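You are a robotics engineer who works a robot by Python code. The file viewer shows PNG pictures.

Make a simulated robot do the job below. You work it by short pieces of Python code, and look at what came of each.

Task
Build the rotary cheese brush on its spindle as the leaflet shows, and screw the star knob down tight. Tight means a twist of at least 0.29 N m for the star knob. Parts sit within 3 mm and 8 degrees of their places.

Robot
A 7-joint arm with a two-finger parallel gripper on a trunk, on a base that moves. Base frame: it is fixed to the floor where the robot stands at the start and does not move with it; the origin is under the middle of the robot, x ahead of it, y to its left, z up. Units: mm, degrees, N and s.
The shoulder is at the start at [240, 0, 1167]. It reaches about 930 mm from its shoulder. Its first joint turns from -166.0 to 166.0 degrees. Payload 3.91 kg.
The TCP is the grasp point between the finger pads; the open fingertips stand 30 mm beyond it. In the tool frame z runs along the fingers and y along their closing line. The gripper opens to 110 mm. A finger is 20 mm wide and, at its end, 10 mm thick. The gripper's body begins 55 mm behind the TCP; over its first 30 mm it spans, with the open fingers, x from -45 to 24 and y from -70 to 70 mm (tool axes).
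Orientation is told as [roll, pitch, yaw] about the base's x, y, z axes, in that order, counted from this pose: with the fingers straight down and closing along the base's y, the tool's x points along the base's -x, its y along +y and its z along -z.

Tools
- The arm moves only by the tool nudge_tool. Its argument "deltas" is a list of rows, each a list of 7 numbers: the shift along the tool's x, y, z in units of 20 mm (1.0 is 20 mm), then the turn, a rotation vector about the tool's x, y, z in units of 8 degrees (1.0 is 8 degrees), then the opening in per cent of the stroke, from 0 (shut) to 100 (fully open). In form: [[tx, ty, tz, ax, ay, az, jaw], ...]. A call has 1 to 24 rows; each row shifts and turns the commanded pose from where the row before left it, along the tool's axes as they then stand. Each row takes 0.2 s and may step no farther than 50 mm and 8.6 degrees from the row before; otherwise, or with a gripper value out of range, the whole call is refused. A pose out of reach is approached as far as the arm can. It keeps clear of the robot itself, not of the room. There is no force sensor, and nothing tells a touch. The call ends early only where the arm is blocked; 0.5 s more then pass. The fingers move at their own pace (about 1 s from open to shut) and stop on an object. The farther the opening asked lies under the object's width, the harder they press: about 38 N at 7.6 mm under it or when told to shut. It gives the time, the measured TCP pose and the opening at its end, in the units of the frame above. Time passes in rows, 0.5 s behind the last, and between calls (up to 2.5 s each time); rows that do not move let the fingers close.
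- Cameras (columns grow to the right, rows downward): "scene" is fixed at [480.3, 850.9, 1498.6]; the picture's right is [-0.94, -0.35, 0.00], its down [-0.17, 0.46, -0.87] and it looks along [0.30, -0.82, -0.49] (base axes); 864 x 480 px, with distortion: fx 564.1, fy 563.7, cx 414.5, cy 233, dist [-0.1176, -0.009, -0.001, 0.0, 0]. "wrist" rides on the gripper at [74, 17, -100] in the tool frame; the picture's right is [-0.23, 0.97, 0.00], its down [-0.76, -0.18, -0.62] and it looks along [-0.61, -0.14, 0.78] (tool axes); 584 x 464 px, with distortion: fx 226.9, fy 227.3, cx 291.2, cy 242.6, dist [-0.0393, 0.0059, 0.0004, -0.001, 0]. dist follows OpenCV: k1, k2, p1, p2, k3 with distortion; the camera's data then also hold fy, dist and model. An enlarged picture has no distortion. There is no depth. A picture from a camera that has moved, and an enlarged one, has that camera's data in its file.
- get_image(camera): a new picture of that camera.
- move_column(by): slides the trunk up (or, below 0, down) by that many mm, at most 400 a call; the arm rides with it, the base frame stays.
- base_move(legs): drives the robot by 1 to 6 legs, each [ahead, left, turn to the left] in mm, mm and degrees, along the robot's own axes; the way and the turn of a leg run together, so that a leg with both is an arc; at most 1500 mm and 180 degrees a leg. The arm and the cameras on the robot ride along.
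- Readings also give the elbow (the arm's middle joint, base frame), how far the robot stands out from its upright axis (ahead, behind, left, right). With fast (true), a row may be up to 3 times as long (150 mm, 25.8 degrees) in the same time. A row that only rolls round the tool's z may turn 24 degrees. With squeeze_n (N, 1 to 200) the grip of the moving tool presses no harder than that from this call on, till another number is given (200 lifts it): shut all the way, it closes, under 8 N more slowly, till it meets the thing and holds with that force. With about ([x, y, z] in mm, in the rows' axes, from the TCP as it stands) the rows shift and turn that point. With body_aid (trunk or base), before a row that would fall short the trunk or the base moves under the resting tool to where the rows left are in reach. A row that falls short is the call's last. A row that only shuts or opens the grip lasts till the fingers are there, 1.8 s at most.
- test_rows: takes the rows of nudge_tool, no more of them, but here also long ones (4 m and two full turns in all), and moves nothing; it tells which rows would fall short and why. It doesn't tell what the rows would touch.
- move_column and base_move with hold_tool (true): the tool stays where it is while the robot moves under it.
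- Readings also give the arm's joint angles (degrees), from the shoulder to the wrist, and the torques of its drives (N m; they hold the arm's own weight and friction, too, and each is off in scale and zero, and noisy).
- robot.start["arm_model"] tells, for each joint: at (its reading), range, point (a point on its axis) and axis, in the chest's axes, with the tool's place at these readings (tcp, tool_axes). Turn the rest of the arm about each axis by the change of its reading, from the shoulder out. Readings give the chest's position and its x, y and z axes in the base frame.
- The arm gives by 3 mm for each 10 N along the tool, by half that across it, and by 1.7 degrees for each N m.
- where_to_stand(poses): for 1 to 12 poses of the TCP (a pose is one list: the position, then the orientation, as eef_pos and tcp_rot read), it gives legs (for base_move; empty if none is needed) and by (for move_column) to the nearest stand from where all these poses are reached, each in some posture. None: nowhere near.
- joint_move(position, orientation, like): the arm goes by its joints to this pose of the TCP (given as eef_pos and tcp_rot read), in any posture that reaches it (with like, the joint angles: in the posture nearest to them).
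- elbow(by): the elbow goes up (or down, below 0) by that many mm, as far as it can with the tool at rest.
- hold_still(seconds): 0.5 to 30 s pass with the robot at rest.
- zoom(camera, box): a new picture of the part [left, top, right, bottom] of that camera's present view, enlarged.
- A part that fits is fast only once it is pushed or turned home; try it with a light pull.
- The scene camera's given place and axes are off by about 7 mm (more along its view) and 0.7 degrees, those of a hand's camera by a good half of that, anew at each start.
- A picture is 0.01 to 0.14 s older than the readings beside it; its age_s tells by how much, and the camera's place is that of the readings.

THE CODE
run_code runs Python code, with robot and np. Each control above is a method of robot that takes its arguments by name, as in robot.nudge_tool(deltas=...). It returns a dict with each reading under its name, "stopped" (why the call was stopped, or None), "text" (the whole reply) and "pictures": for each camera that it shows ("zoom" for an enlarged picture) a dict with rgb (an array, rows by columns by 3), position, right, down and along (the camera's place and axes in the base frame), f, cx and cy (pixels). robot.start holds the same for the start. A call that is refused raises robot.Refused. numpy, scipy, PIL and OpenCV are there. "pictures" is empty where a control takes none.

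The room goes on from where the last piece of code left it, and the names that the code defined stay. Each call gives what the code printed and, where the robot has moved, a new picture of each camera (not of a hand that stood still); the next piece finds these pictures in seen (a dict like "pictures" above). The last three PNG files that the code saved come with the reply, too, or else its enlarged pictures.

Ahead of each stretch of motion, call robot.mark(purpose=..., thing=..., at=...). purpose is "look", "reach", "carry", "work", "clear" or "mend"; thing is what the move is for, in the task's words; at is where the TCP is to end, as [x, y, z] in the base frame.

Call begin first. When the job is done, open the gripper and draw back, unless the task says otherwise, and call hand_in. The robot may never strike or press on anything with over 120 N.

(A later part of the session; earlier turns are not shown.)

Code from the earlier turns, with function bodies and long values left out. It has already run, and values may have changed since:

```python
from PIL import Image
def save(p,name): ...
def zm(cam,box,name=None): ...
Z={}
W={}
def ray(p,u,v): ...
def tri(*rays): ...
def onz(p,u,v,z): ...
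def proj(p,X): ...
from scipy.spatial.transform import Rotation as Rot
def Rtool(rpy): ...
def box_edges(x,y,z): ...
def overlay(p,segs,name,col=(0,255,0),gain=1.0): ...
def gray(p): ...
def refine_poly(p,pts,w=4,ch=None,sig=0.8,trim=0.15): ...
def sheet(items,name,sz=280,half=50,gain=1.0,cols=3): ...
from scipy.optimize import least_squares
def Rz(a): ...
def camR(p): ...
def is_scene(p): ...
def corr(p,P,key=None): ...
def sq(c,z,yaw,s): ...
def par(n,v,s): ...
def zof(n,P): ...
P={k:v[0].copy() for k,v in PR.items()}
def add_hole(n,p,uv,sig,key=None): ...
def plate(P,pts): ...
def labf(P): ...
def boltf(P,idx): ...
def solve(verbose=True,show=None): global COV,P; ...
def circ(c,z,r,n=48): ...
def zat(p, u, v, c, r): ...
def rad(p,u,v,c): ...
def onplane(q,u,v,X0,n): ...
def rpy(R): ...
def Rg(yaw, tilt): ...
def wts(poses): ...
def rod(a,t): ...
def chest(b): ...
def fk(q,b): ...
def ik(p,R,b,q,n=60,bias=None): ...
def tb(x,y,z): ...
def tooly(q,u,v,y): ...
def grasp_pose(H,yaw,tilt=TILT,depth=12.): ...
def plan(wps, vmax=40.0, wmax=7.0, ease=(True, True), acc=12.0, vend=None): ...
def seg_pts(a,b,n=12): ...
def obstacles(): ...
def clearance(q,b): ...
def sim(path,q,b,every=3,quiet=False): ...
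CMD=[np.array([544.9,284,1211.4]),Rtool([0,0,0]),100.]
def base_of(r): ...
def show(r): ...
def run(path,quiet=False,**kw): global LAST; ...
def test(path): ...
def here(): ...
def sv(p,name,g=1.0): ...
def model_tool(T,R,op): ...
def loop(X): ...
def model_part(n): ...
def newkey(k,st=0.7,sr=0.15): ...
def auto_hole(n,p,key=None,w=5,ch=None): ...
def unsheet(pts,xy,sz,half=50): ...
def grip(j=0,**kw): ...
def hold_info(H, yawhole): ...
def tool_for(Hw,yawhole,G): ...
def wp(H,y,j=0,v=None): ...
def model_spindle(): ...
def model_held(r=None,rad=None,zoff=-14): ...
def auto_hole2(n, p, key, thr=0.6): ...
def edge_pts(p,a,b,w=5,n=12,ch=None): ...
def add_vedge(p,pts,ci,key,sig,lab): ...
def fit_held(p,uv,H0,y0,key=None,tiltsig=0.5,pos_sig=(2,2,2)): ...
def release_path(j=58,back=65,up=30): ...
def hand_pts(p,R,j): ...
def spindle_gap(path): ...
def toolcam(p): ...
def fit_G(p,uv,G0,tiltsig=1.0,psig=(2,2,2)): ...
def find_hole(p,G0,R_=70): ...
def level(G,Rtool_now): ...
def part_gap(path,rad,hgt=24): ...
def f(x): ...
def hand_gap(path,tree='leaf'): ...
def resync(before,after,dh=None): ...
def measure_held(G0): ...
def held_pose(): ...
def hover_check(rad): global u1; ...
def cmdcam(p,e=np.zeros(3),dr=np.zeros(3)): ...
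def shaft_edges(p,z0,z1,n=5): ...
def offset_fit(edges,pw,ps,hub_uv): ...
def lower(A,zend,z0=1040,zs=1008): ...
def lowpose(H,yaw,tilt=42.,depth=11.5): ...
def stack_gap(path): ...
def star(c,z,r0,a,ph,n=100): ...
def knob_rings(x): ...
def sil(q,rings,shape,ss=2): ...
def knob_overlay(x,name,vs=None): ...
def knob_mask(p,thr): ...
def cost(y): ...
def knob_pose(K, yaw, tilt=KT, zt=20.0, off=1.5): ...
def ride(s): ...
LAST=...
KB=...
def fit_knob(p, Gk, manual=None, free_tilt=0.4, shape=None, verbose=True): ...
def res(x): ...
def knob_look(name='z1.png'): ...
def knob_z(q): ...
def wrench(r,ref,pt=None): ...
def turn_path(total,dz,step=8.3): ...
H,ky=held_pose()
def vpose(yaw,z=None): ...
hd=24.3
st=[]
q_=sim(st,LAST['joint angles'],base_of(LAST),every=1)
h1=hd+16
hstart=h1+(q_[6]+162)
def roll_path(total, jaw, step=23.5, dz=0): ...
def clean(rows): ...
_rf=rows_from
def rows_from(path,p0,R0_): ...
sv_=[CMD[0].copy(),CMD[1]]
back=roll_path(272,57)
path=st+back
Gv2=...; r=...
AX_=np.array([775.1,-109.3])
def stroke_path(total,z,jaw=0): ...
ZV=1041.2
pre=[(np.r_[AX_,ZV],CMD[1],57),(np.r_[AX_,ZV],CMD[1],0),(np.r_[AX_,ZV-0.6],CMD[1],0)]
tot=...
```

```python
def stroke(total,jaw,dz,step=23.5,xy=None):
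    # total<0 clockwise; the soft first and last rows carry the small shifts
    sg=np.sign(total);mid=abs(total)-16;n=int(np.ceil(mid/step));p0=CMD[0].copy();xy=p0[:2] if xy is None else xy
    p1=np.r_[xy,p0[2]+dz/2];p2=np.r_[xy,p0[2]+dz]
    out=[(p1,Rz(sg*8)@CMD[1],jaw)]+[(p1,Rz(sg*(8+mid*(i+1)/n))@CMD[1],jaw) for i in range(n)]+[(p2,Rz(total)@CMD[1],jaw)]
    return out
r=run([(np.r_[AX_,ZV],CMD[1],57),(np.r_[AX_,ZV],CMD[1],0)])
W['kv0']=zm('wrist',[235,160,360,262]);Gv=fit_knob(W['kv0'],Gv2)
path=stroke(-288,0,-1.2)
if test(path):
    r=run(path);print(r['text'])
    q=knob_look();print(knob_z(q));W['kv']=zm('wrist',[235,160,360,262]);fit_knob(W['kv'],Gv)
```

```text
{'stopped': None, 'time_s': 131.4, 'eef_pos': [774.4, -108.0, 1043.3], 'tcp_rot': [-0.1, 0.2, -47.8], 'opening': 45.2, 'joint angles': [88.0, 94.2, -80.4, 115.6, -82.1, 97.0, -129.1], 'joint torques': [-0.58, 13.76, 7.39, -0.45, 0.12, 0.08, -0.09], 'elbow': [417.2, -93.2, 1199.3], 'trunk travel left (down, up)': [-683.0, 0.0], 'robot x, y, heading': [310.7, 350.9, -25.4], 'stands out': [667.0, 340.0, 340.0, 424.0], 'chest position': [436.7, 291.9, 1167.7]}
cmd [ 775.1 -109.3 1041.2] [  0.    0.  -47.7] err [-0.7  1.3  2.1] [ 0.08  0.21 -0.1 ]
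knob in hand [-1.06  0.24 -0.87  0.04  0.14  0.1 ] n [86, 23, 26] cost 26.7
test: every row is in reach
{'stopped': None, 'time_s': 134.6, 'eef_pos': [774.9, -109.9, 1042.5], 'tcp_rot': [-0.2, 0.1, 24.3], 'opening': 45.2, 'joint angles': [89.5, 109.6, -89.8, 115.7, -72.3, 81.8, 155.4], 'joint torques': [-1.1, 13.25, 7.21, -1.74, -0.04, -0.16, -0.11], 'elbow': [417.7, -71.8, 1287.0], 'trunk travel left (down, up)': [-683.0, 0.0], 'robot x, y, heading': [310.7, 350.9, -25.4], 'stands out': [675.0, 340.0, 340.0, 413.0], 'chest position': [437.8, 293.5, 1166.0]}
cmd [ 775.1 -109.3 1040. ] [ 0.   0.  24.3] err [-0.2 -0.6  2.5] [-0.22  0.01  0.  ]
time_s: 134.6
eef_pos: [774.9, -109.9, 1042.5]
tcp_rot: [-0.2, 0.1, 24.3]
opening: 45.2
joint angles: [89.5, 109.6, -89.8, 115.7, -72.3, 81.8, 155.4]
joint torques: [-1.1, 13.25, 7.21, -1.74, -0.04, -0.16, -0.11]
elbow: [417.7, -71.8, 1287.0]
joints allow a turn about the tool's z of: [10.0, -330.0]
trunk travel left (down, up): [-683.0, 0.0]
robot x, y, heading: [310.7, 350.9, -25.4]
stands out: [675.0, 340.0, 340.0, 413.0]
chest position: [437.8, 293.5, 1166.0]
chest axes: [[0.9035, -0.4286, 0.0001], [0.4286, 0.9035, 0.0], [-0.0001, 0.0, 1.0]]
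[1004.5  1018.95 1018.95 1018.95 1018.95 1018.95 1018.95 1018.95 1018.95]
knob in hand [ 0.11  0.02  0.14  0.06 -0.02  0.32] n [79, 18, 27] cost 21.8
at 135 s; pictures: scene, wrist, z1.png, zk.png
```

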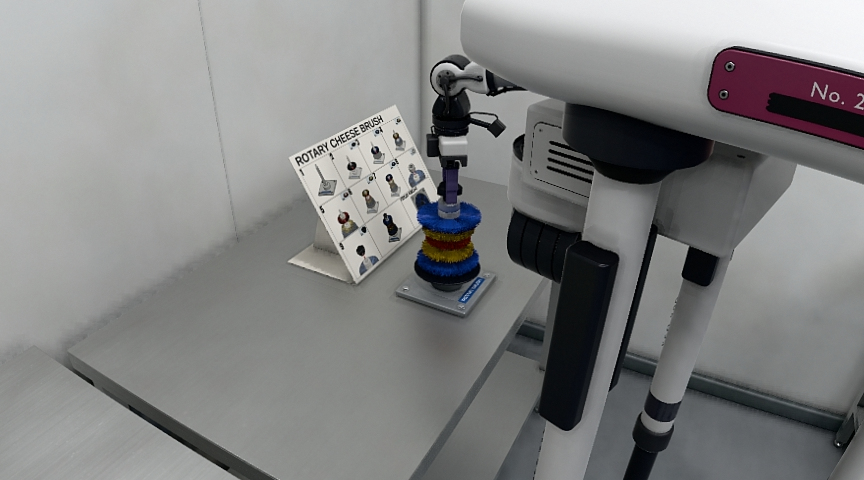

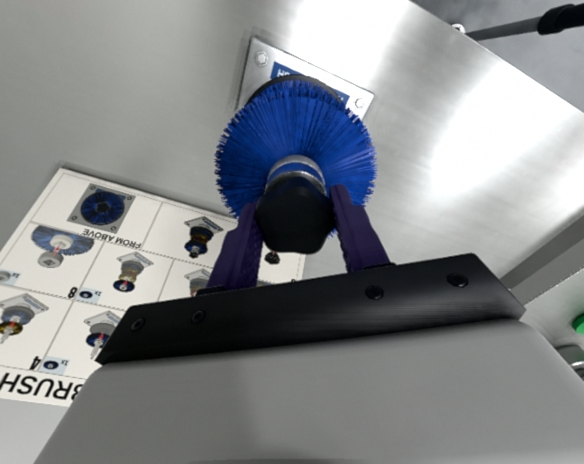

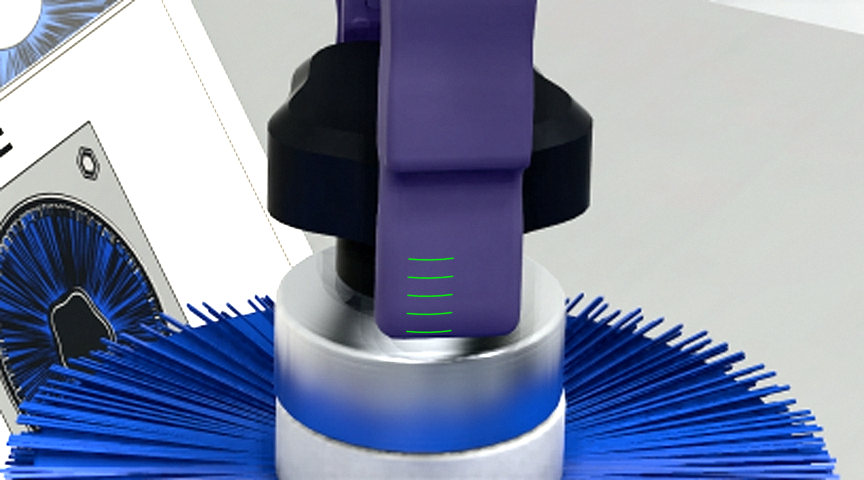

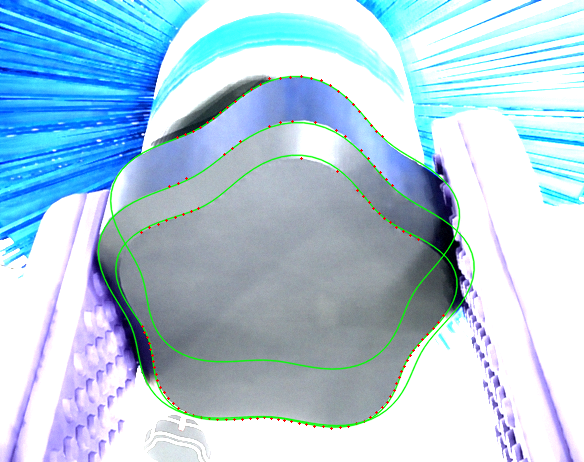

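```python
KVB=[235,160,360,262]
def kz():
    q=knob_look();z=knob_z(q);return z,float(np.nanmax(z[z<1012]))
def windback():
    r=run([(CMD[0].copy(),CMD[1],56)]+stroke(288,56,0),quiet=True)
    assert not r['stopped'];z=kz();print('open',r['opening'],'J7',r['joint angles'][6],r['joint torques'][6],'knob z',z);return z[1]
for k in range(2):
    z=windback()
    if z<1005.6: break
    r=run([(CMD[0].copy(),CMD[1],0)]+stroke(-288,0,-1.2))
    assert not r['stopped']
    W['kv']=zm('wrist',KVB);fit_knob(W['kv'],Gv)
    if abs(r['joint torques'][6]+0.1)>0.2: break
z=windback()
```

```text
open 62.3 J7 -129.1 -0.07 knob z (array([1005.05, 1005.5 , 1007.5 , 1007.  , 1007.45, 1007.45, 1007.5 , 1004.8 , 1003.25]), 1007.4999999999923)
{'stopped': None, 'time_s': 142.3, 'eef_pos': [774.1, -109.3, 1041.6], 'tcp_rot': [-0.1, -0.1, 24.0], 'opening': 44.9, 'joint angles': [89.5, 108.8, -89.9, 115.8, -72.9, 81.9, 155.7], 'joint torques': [-0.64, 13.24, 7.56, -1.83, 0.32, -0.09, -0.09], 'elbow': [416.9, -73.8, 1283.7], 'trunk travel left (down, up)': [-683.0, 0.0], 'robot x, y, heading': [310.7, 350.9, -25.4], 'stands out': [675.0, 340.0, 340.0, 414.0], 'chest position': [436.4, 294.0, 1170.2]}
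cmd [ 775.1 -109.3 1038.8] [ 0.   0.  24.3] err [-1.   0.   2.8] [-0.05 -0.13 -0.3 ]
knob in hand [ 0.29  0.06 -0.3   0.06 -0.13  0.3 ] n [79, 19, 26] cost 22.2
open 62.1 J7 -129.3 -0.09 knob z (array([1005.1 , 1005.4 , 1005.35, 1005.9 , 1006.3 , 1006.2 , 1004.45, 1005.2 , 1003.05]), 1006.2999999999934)
{'stopped': None, 'time_s': 149.9, 'eef_pos': [774.5, -109.6, 1039.5], 'tcp_rot': [0.1, -0.1, 24.1], 'opening': 45.0, 'joint angles': [89.4, 109.6, -90.2, 115.7, -72.3, 81.4, 155.5], 'joint torques': [-0.04, 12.77, 7.56, -1.55, 0.09, -0.12, -0.11], 'elbow': [416.5, -72.6, 1289.9], 'trunk travel left (down, up)': [-683.0, 0.0], 'robot x, y, heading': [310.7, 350.9, -25.4], 'stands out': [676.0, 340.0, 340.0, 413.0], 'chest position': [436.9, 292.9, 1167.4]}
cmd [ 775.1 -109.3 1037.6] [ 0.   0.  24.3] err [-0.6 -0.3  1.9] [ 0.13 -0.05 -0.2 ]
knob in hand [ 0.54  0.12 -0.02  0.11 -0.07  0.01] n [80, 18, 26] cost 21.5
open 62.0 J7 -129.3 -0.08 knob z (array([1004.85, 1004.95, 1005.05, 1005.1 , 1005.15, 1004.65, 1004.4 , 1005.  , 1001.85]), 1005.1499999999944)
at 154 s; pictures: scene, wrist, zk.png, z1.png
```

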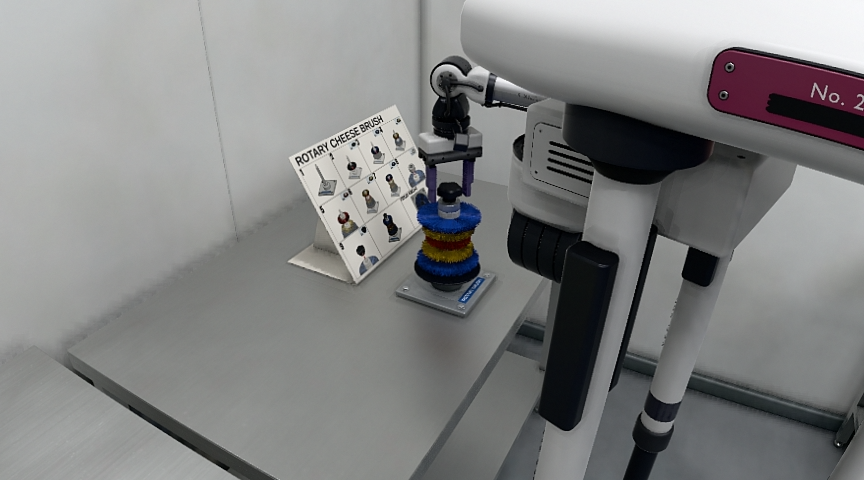

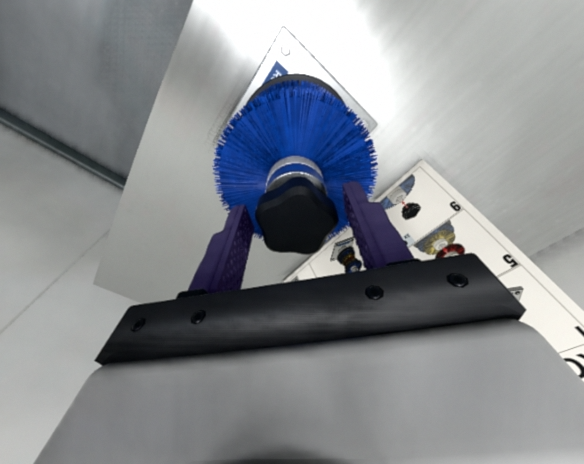

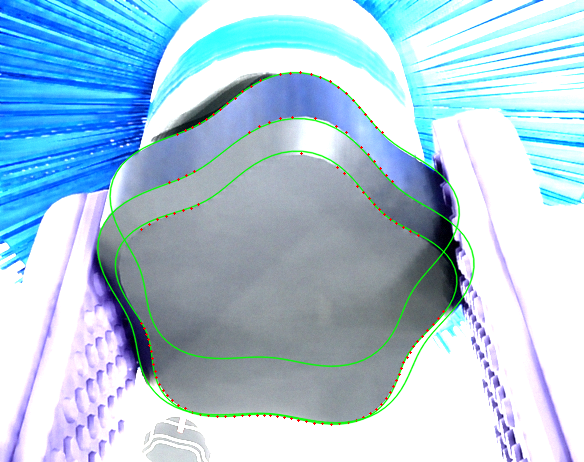

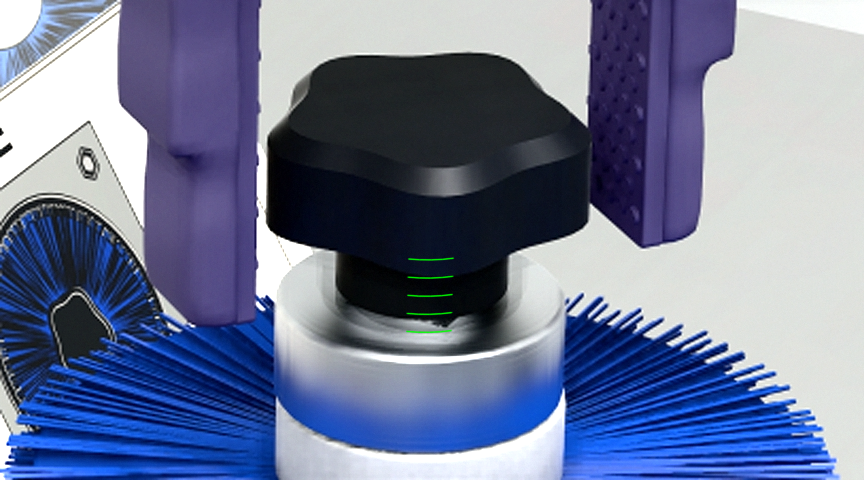

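```python
q=corr(Z['kh'],P)
uv=np.array([(345,303),(495.5,283),(447,327)])
def res(x):
    g=proj(q,sq(P['sp']+x[1:3],x[0],-9.2+x[3],16.94));return np.r_[np.concatenate([g[np.linalg.norm(g-u,axis=1).argmin()]-u for u in uv]),x[1:3]/0.35,x[3]/2]
s=least_squares(res,[1003,0,0,0]);print(s.x,s.fun)
print('rim',zat(q,421,359,P['sp'],21.6),'collar/hub seam',zat(q,421,452,P['sp'],22))
```

```text
[1003.1     0.08    0.03    0.78] [ 0.31  0.04  0.01  0.15 -0.22 -0.19  0.22  0.08  0.39]
rim 1002.7651666491636 collar/hub seam 987.4541558634993
at 154 s; pictures: none, as the robot has not moved
```

```python
r=run([(CMD[0].copy(),CMD[1],0)]+stroke(-288,0,-1.2),squeeze_n=22)
W['kv']=zm('wrist',KVB);fit_knob(W['kv'],Gv)
if not r['stopped'] and abs(r['joint torques'][6]+0.1)<0.1: z=windback()
```

```text
{'stopped': None, 'time_s': 158.0, 'eef_pos': [773.9, -109.5, 1038.0], 'tcp_rot': [0.0, 0.0, 24.3], 'opening': 45.2, 'joint angles': [89.4, 109.2, -90.4, 115.9, -72.8, 81.3, 155.5], 'joint torques': [-0.08, 12.87, 7.91, -1.41, 0.26, -0.16, -0.1], 'elbow': [415.1, -75.9, 1288.0], 'trunk travel left (down, up)': [-683.0, 0.0], 'robot x, y, heading': [310.7, 350.9, -25.4], 'stands out': [675.0, 340.0, 340.0, 414.0], 'chest position': [437.1, 292.8, 1170.1]}
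cmd [ 775.1 -109.3 1036.4] [ 0.   0.  24.3] err [-1.2 -0.2  1.6] [ 0.  0. -0.]
knob in hand [ 0.32  0.05  0.07  0.02 -0.04 -0.37] n [81, 17, 26] cost 24.7
open 61.1 J7 -129.2 -0.12 knob z (array([1003.65, 1003.65, 1003.65, 1003.7 , 1003.8 , 1003.8 , 1003.55,     nan,     nan]), 1003.7999999999956)
at 162 s; pictures: scene, wrist, zk.png, z1.png
```

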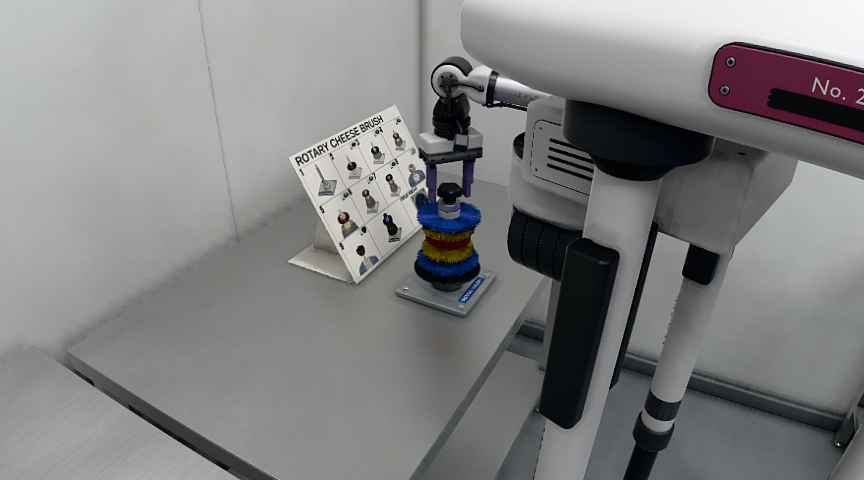

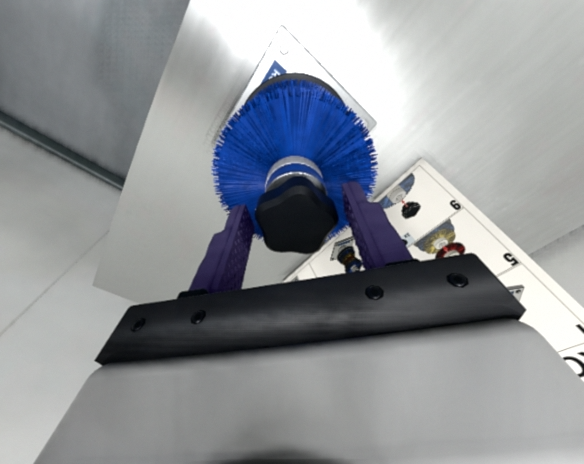

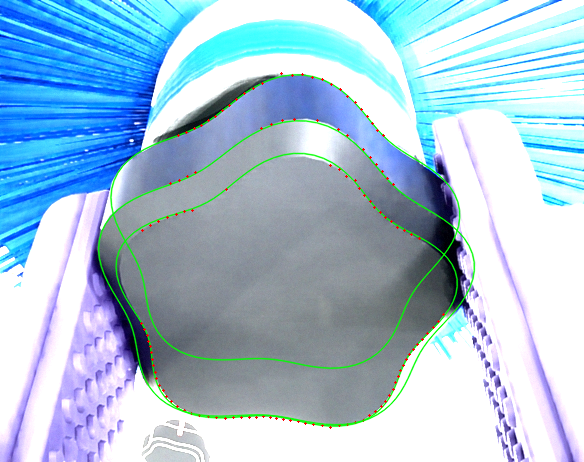

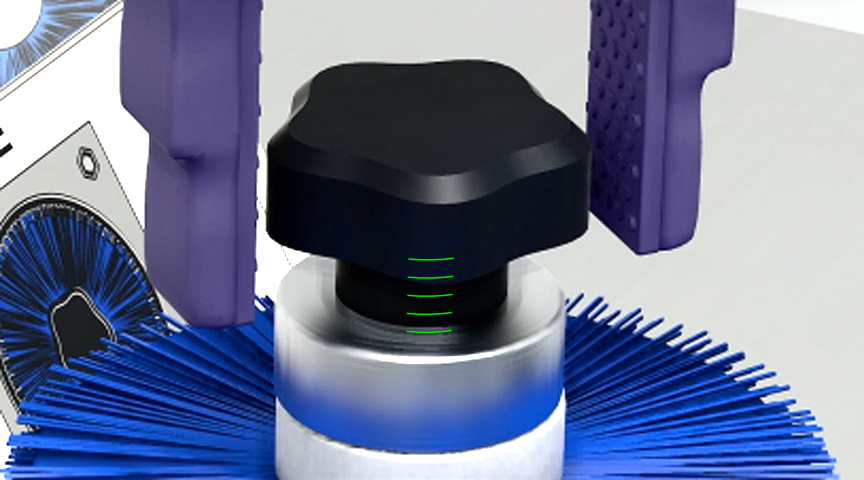

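```python
T7=-0.10;TURN=0;HIST=[]
def note_(r):
    lag=np.degrees(Rot.from_matrix(Rtool(r['tcp_rot'])@CMD[1].T).as_rotvec())[2]
    HIST.append((TURN,r['joint torques'][6]-T7,lag));print('turned',TURN,'twist',round(r['joint torques'][6]-T7,2),'lag',round(lag,2),'open',r['opening'],r['stopped'],r['joint torques']);return r['joint torques'][6]-T7
r=run([(CMD[0].copy(),CMD[1],0)]+stroke(-120,0,-0.7),quiet=True,squeeze_n=22);TURN=120;t=note_(r)
while t<0.1 and TURN<280 and not r['stopped']:
    r=run([(CMD[0].copy(),Rz(-16)@CMD[1],0)],quiet=True);TURN+=16;t=note_(r)
W['kv']=zm('wrist',KVB);fit_knob(W['kv'],Gv);print(kz())
```

```text
turned 120 twist 0.02 lag -0.1 open 45.1 None [-0.5, 13.88, 7.8, -0.98, 0.1, -0.24, -0.08]
turned 136 twist -0.02 lag -0.1 open 45.1 None [-0.45, 13.42, 7.47, -0.98, 0.09, 0.08, -0.12]
turned 152 twist 0.02 lag -0.4 open 45.1 None [-0.99, 13.42, 7.51, -1.35, 0.28, 0.15, -0.08]
turned 168 twist -0.01 lag -0.2 open 45.1 None [-1.08, 13.66, 7.21, -1.31, 0.23, 0.18, -0.11]
turned 184 twist 0.13 lag -0.2 open 45.1 None [-1.08, 13.7, 7.9, -1.45, -0.04, -0.02, 0.03]
knob in hand [ 0.61  0.01  0.98  0.29 -0.56 -0.44] n [87, 23, 25] cost 25.5
(array([1000.35, 1000.55, 1000.6 , 1000.7 , 1000.65, 1000.5 ,  999.25,     nan,     nan]), 1000.6999999999985)
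at 167 s; pictures: scene, wrist, zk.png, z1.png
```

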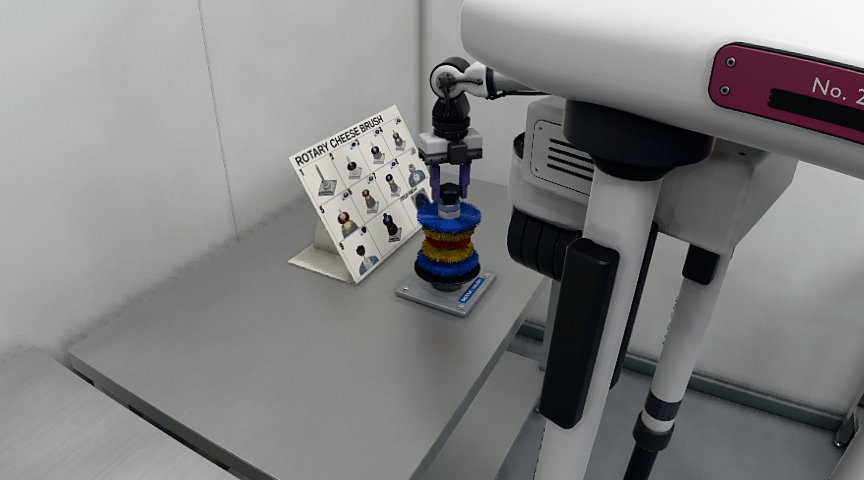

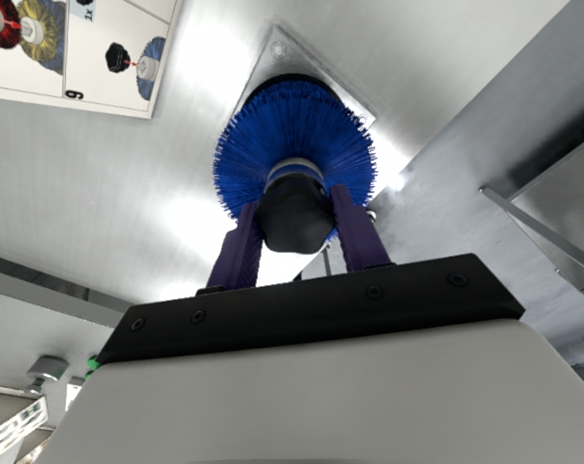

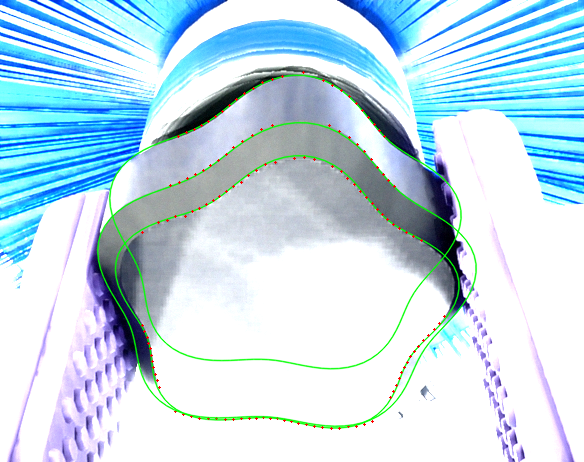

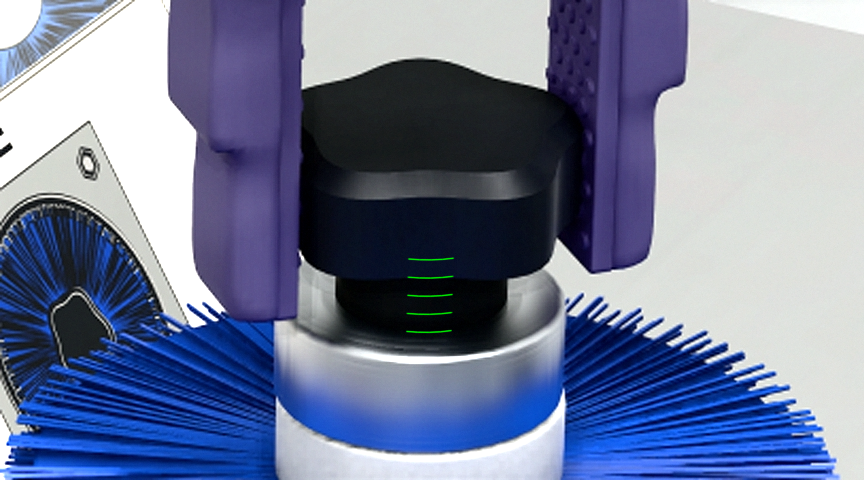

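```python
n=0
while t<0.47 and TURN<280 and n<7 and not r['stopped']:
    st_=8 if t<0.3 else 5
    r=run([(CMD[0].copy(),Rz(-st_)@CMD[1],0)],quiet=True);TURN+=st_;t=note_(r);n+=1
    W['kv']=zm('wrist',KVB);fit_knob(W['kv'],Gv)
print(r['text'])
```

```text
turned 192 twist 0.0 lag -0.1 open 45.1 None [-0.03, 13.13, 7.05, -1.45, 0.0, -0.11, -0.1]
knob in hand [ 0.63  0.02  1.03  0.29 -0.53 -0.49] n [84, 23, 26] cost 22.8
turned 200 twist 0.01 lag -0.1 open 45.1 None [-0.86, 13.49, 7.07, -1.81, 0.19, -0.09, -0.09]
knob in hand [ 0.61  0.    1.02  0.28 -0.57 -0.49] n [87, 23, 26] cost 25.6
turned 208 twist 0.01 lag -0.1 open 45.1 None [-0.32, 13.18, 7.26, -1.58, 0.29, -0.01, -0.09]
knob in hand [ 0.59 -0.01  0.97  0.3  -0.5  -0.46] n [85, 25, 26] cost 27.2
turned 216 twist 0.06 lag -0.2 open 45.1 None [-0.93, 13.61, 7.06, -1.87, 0.19, 0.02, -0.04]
knob in hand [ 0.59 -0.03  0.97  0.3  -0.48 -0.42] n [83, 24, 26] cost 26.3
turned 224 twist 0.03 lag -0.1 open 45.1 None [-0.29, 13.64, 6.95, -1.67, 0.01, -0.08, -0.07]
knob in hand [ 0.58 -0.04  0.92  0.14 -0.48 -0.37] n [84, 25, 25] cost 29.7
turned 232 twist 0.02 lag -0.2 open 45.1 None [0.18, 12.84, 7.63, -1.63, 0.13, -0.21, -0.08]
knob in hand [ 0.54 -0.06  0.85 -0.04 -0.41 -0.16] n [80, 24, 25] cost 27.0
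turned 240 twist 0.04 lag 0.0 open 45.1 None [-0.99, 13.59, 6.7, -1.73, 0.18, 0.23, -0.06]
knob in hand [ 0.39 -0.04  0.59 -0.03 -0.4  -0.22] n [85, 23, 25] cost 26.4
time_s: 170.9
eef_pos: [775.3, -109.6, 1037.8]
tcp_rot: [0.1, -0.1, 72.3]
opening: 45.1
joint angles: [89.2, 108.6, -90.3, 115.7, -73.1, 82.0, 107.5]
joint torques: [-0.99, 13.59, 6.7, -1.73, 0.18, 0.23, -0.06]
elbow: [419.0, -73.9, 1283.5]
joints allow a turn about the tool's z of: [40.0, -280.0]
trunk travel left (down, up): [-683.0, 0.0]
robot x, y, heading: [310.7, 350.9, -25.4]
stands out: [676.0, 340.0, 340.0, 415.0]
chest position: [437.4, 292.6, 1169.0]
chest axes: [[0.9035, -0.4287, -0.0001], [0.4287, 0.9035, 0.0002], [0.0, -0.0002, 1.0]]
at 171 s; pictures: scene, wrist, zk.png
```

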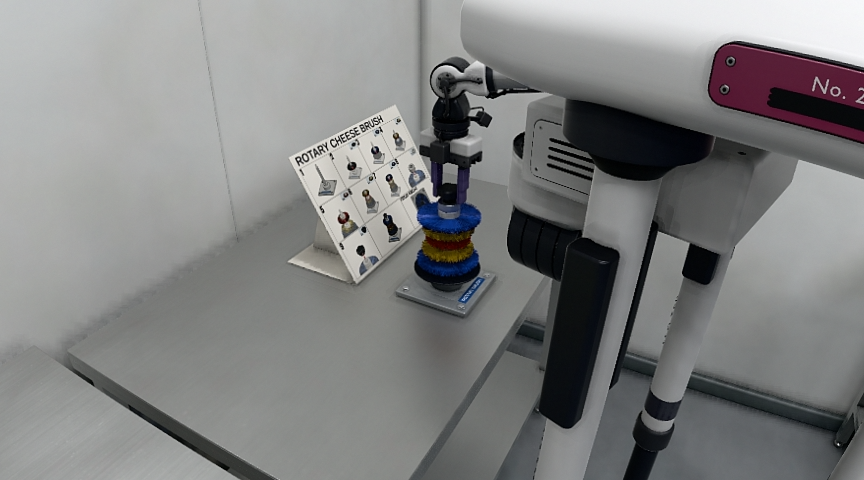

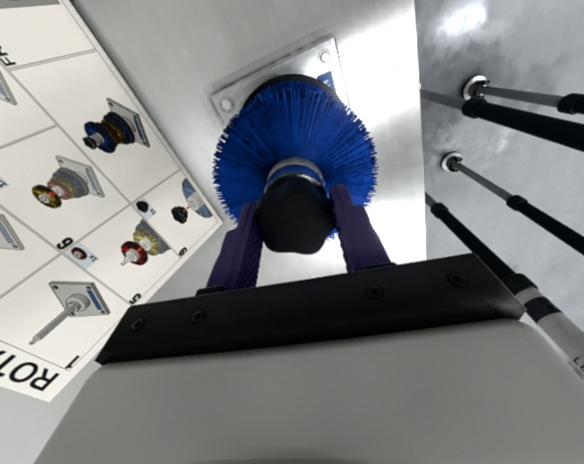

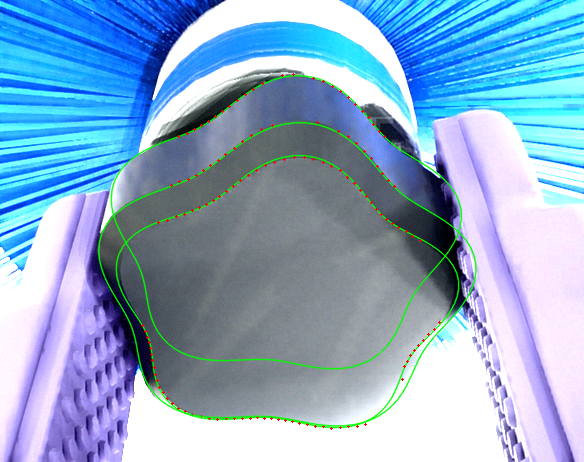

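```python
n=0
while t<0.2 and TURN<296 and not r['stopped']:
    r=run([(CMD[0].copy(),Rz(-14)@CMD[1],0)],quiet=True);TURN+=14;t=note_(r);n+=1
    W['kv']=zm('wrist',KVB);Gx=fit_knob(W['kv'],Gv)
print(r['text']);q=knob_look()
```

```text
turned 254 twist 0.01 lag 0.1 open 45.1 None [-0.2, 12.66, 7.42, -1.75, 0.18, 0.05, -0.09]
knob in hand [ 0.3  -0.03  0.39  0.29 -0.3  -0.5 ] n [79, 20, 26] cost 28.0
turned 268 twist 0.04 lag -0.2 open 45.1 None [-0.33, 13.57, 7.44, -1.76, -0.23, -0.19, -0.06]
knob in hand [ 0.25 -0.    0.13  0.03  0.17 -0.48] n [75, 22, 26] cost 22.8
turned 282 twist 0.1 lag 0.2 open 45.1 None [-1.46, 12.92, 7.0, -1.65, 0.36, 0.2, 0.0]
knob in hand [ 0.2  -0.08  0.2   0.48 -0.24 -0.42] n [88, 18, 26] cost 28.5
turned 296 twist 0.15 lag 0.0 open 45.1 None [0.34, 12.69, 7.31, -1.68, 0.17, -0.2, 0.05]
knob in hand [ 0.18 -0.05  0.13  0.4  -0.07 -0.5 ] n [83, 23, 26] cost 29.7
time_s: 173.3
eef_pos: [774.5, -109.8, 1037.9]
tcp_rot: [0.3, -0.1, 16.3]
opening: 45.1
joint angles: [89.3, 110.9, -91.8, 115.7, -71.5, 79.5, 162.8]
joint torques: [0.34, 12.69, 7.31, -1.68, 0.17, -0.2, 0.05]
elbow: [419.7, -70.3, 1299.5]
joints allow a turn about the tool's z of: [10.0, -340.0]
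trunk travel left (down, up): [-683.0, 0.0]
robot x, y, heading: [310.7, 350.9, -25.4]
stands out: [672.0, 340.0, 340.0, 411.0]
chest position: [438.3, 292.1, 1168.6]
chest axes: [[0.9035, -0.4287, 0.0], [0.4287, 0.9035, 0.0001], [0.0, -0.0001, 1.0]]
at 173 s; pictures: scene, wrist, zk.png, z1.png
```

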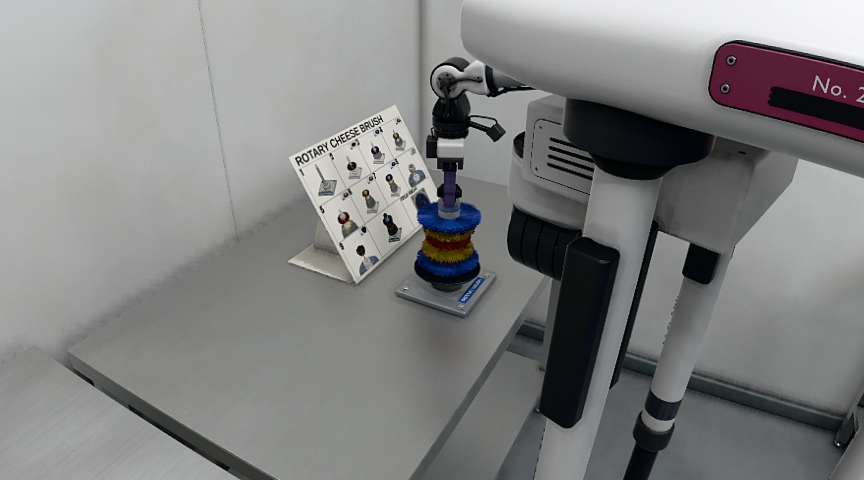

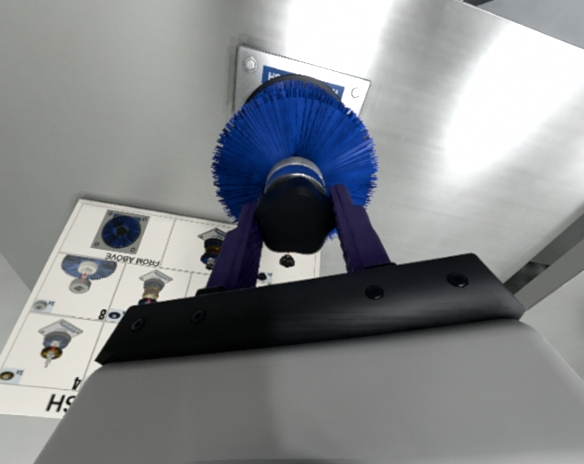

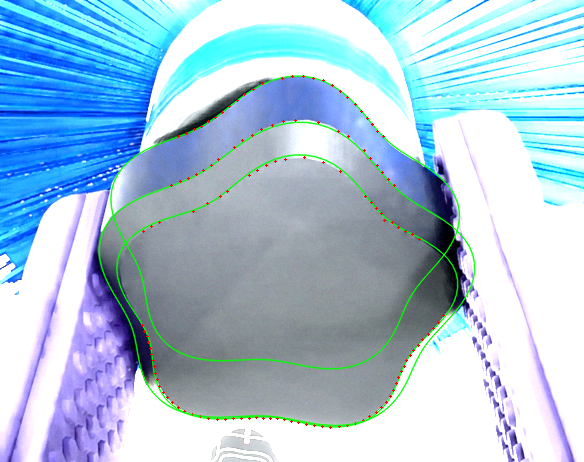

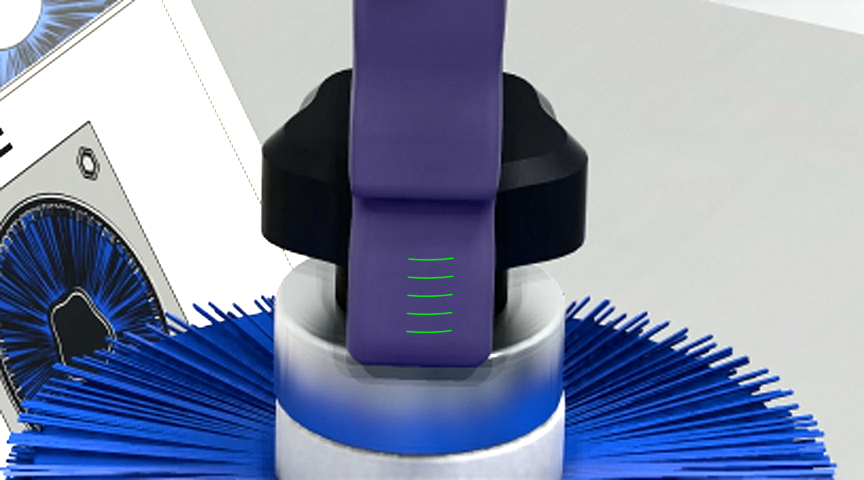

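```python
r=run([(CMD[0].copy(),CMD[1],56)]+stroke(180,56,0),quiet=True);print(r['opening'],r['joint angles'][6],r['joint torques'][6])
W['kv']=zm('wrist',KVB);Gw=(Gv[0],Gv[1]@Rz(36));fit_knob(W['kv'],Gw)
r=run([(CMD[0].copy(),CMD[1],0),(CMD[0].copy(),Rz(-8)@CMD[1],0),(CMD[0].copy(),Rz(-22)@CMD[1],0),(CMD[0].copy(),Rz(-30)@CMD[1],0)],quiet=True,squeeze_n=30);TURN+=30;t=note_(r)
W['kv']=zm('wrist',KVB);fit_knob(W['kv'],Gw)
n=0
while t<0.45 and n<5 and not r['stopped']:
    r=run([(CMD[0].copy(),Rz(-12)@CMD[1],0)],quiet=True);TURN+=12;t=note_(r);n+=1
    W['kv']=zm('wrist',KVB);fit_knob(W['kv'],Gw)
q=knob_look()
```

```text
61.5 -13.5 -0.18
knob in hand [ 1.22 -0.41  1.32  1.73 -0.81 -1.33] n [78, 13, 23] cost 38.5
turned 326 twist 0.13 lag 0.2 open 45.3 None [-0.81, 14.27, 7.09, -0.8, 0.23, 0.0, 0.03]
knob in hand [ 1.16 -0.69  1.15  0.32 -0.42 -1.44] n [74, 11, 25] cost 35.4
turned 338 twist 0.2 lag 0.2 open 45.3 None [0.36, 13.56, 7.47, -1.02, -0.05, -0.24, 0.1]
knob in hand [ 1.13 -0.55  1.11  0.32 -0.83 -1.51] n [71, 4, 23] cost 28.9
turned 350 twist 0.17 lag 0.4 open 45.3 None [-0.11, 13.77, 7.27, -0.67, 0.07, -0.09, 0.07]
knob in hand [ 1.16 -0.64  1.2   0.59 -1.04 -2.07] n [86, 6, 25] cost 37.3
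turned 362 twist 0.2 lag 0.2 open 45.3 None [-1.15, 13.32, 7.62, -1.48, 0.3, 0.23, 0.1]
knob in hand [ 1.21 -0.57  1.09  0.5  -0.38 -1.49] n [80, 7, 23] cost 31.6
turned 374 twist 0.18 lag 0.5 open 45.3 None [0.04, 13.4, 7.44, -0.91, 0.25, -0.13, 0.08]
knob in hand [ 1.13 -0.65  1.06  1.02 -0.66 -1.53] n [84, 6, 23] cost 32.6
turned 386 twist 0.22 lag 0.4 open 45.3 None [-0.83, 13.57, 7.47, -1.58, 0.19, 0.12, 0.12]
knob in hand [ 1.13 -0.64  0.95  1.12 -0.34 -1.43] n [82, 18, 23] cost 36.7
at 181 s; pictures: scene, wrist, zk.png, z1.png
```

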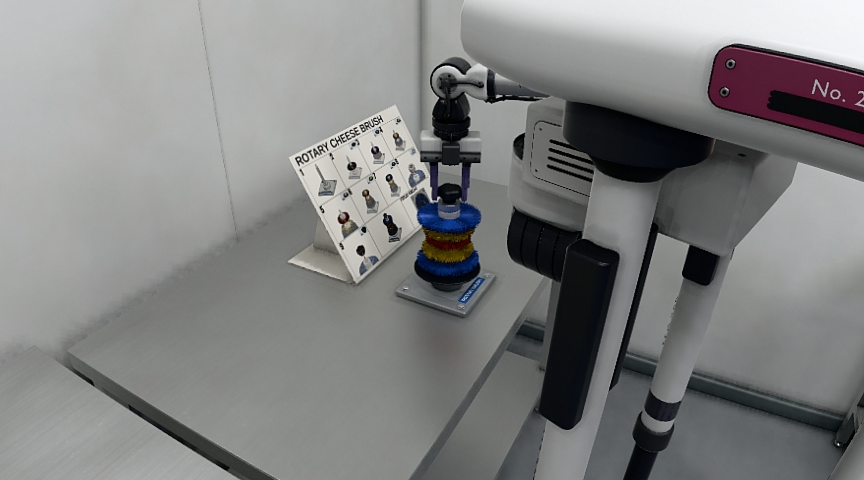

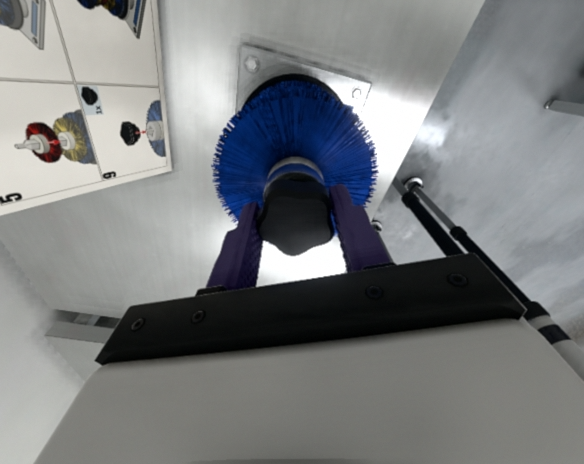

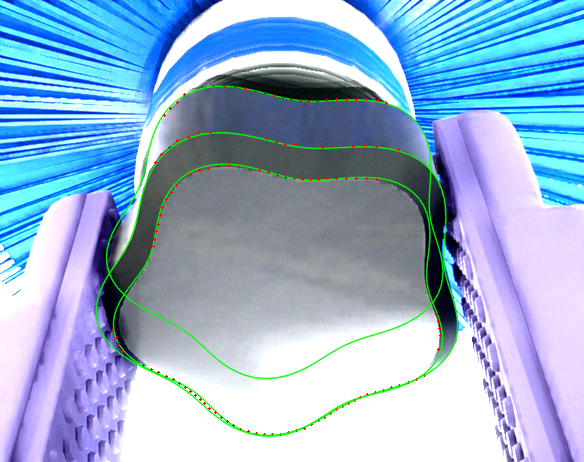

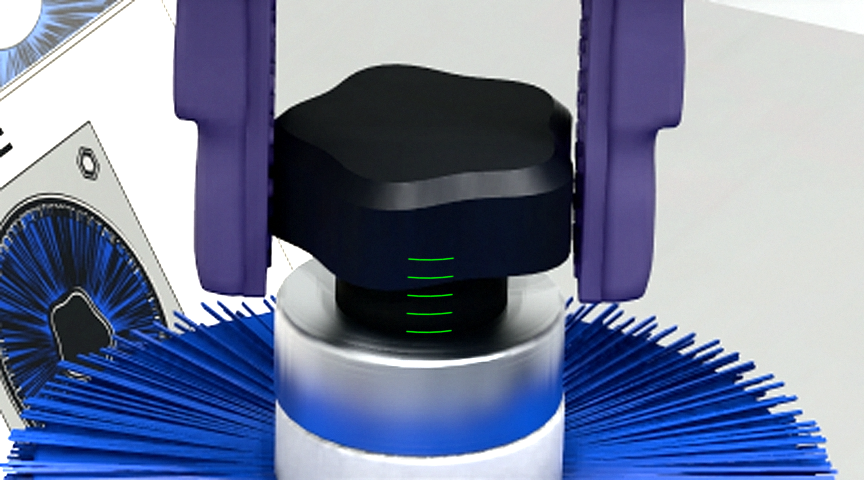

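```python
n=0
while t<0.45 and r['joint angles'][6]<143 and not r['stopped']:
    r=run([(CMD[0].copy(),Rz(-20)@CMD[1],0)],quiet=True);TURN+=20;t=note_(r);n+=1
    W['kv']=zm('wrist',KVB);fit_knob(W['kv'],Gw)
q=knob_look();print(r['joint angles'])
```

```text
turned 406 twist 0.75 lag 1.4 open 45.2 None [0.76, 13.41, 7.22, -1.71, 0.21, -0.12, 0.65]
knob in hand [ 0.58 -0.08 -0.67  0.73  0.73  1.11] n [83, 0, 3] cost 30.6
[89.2, 103.9, -87.1, 116.0, -76.3, 86.5, 93.5]
at 181 s; pictures: scene, wrist, zk.png, z1.png
```

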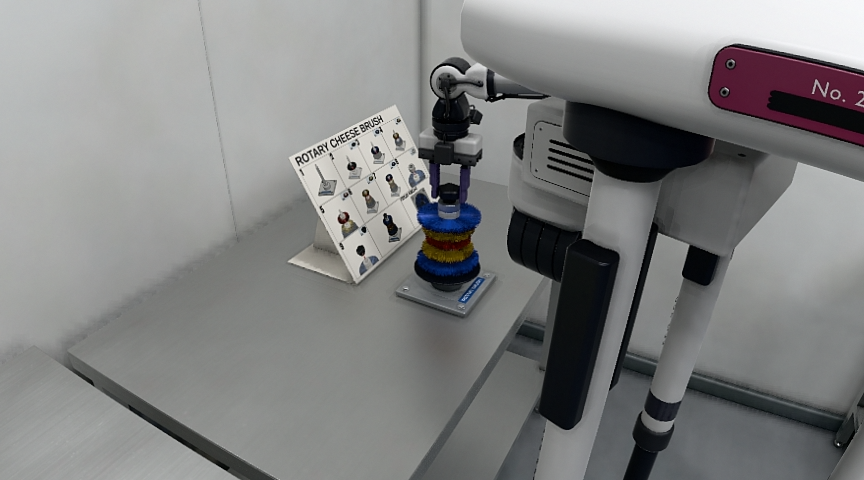

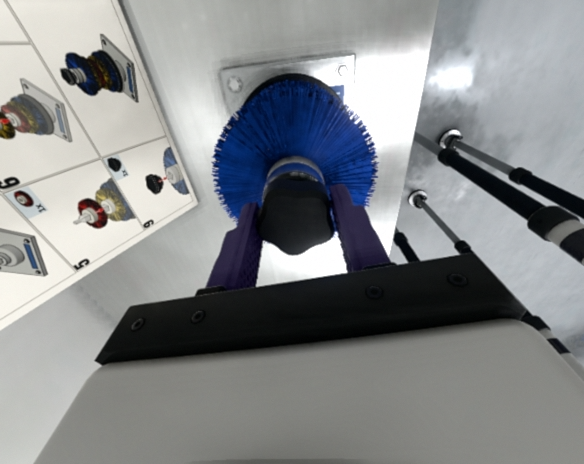

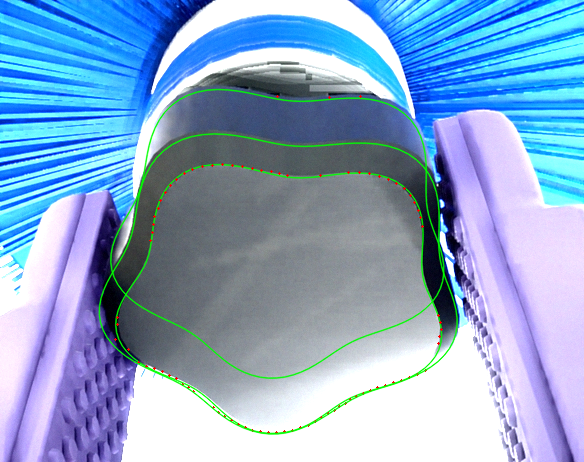

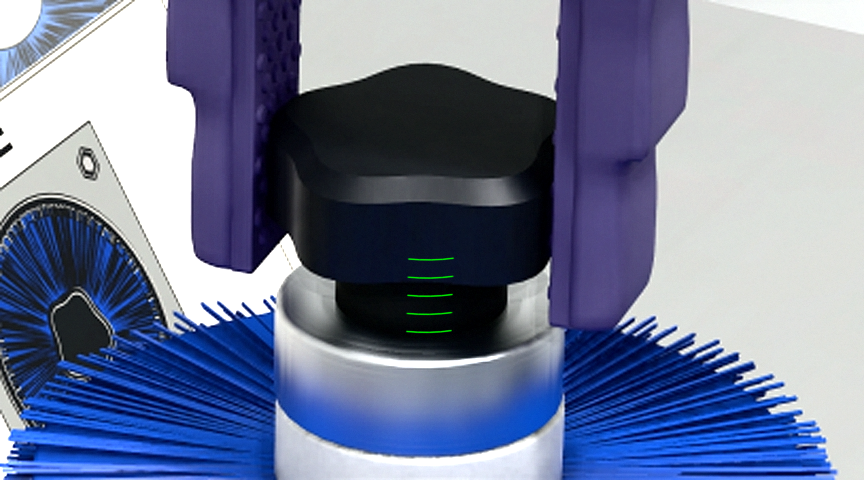

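```python
Zt=Z['kh']
pf=CMD[0]+[-25,0,125]
robot.mark(purpose='clear',thing='star knob',at=[float(x) for x in pf])
r=grip(62,squeeze_n=200)
path=plan([here(),(CMD[0]+[0,0,45],CMD[1],80,25),(pf,CMD[1],100)],vmax=32)
if test(path): r=run(path)
Ze=zm('scene',[428,178,472,215])
Image.fromarray(np.clip(np.hstack([Zt['rgb'][:,150:720],Ze['rgb'][:,150:720]])*2.2,0,255).astype(np.uint8)).save('z1.png')
Z['fin']=zm('scene',[395,172,505,322]);qf=corr(Z['fin'],P)
sv(Z['fin'],'z2.png',1.3)
zs=P['zsh'][0];segs=circ(P['sp'],zs+4,69)
for k in range(6):segs+=[s for s in circ(P['sp'],zs+18+24*k,22) if (s[0][:2]-P['sp'])@np.array([-.3,.95])>12]
overlay(qf,segs,'z3.png',gain=1.3)
```

```text
{'stopped': None, 'time_s': 182.2, 'eef_pos': [774.1, -109.3, 1037.3], 'tcp_rot': [0.1, 0.0, 86.4], 'opening': 68.5, 'joint angles': [89.1, 104.0, -87.2, 115.8, -76.3, 86.4, 94.8], 'joint torques': [-1.13, 13.5, 7.26, -1.17, 0.17, 0.01, -0.06], 'elbow': [414.3, -83.4, 1255.1], 'trunk travel left (down, up)': [-683.0, 0.0], 'robot x, y, heading': [310.7, 350.9, -25.4], 'stands out': [679.0, 340.0, 340.0, 420.0], 'chest position': [437.2, 292.0, 1169.3]}
cmd [ 775.1 -109.3 1035.7] [ 0.   0.  86.3] err [-1.   0.   1.6] [0.01 0.1  0.1 ]
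test: every row is in reach
{'stopped': None, 'time_s': 184.0, 'eef_pos': [749.2, -110.7, 1164.0], 'tcp_rot': [-0.1, -0.1, 86.2], 'opening': 108.7, 'joint angles': [93.6, 111.5, -73.2, 110.6, -63.8, 97.0, 90.2], 'joint torques': [-1.2, 12.71, 6.92, -2.28, 0.12, 0.16, -0.17], 'elbow': [398.0, -56.6, 1308.9], 'trunk travel left (down, up)': [-683.0, 0.0], 'robot x, y, heading': [310.7, 350.9, -25.4], 'stands out': [663.0, 340.0, 340.0, 406.0], 'chest position': [437.2, 292.0, 1169.1]}
cmd [ 750.1 -109.3 1160.7] [ 0.   0.  86.3] err [-0.9 -1.4  3.3] [ 0.09 -0.11 -0.1 ]
at 184 s; pictures: scene, wrist, z1.png, z2.png, z3.png
```

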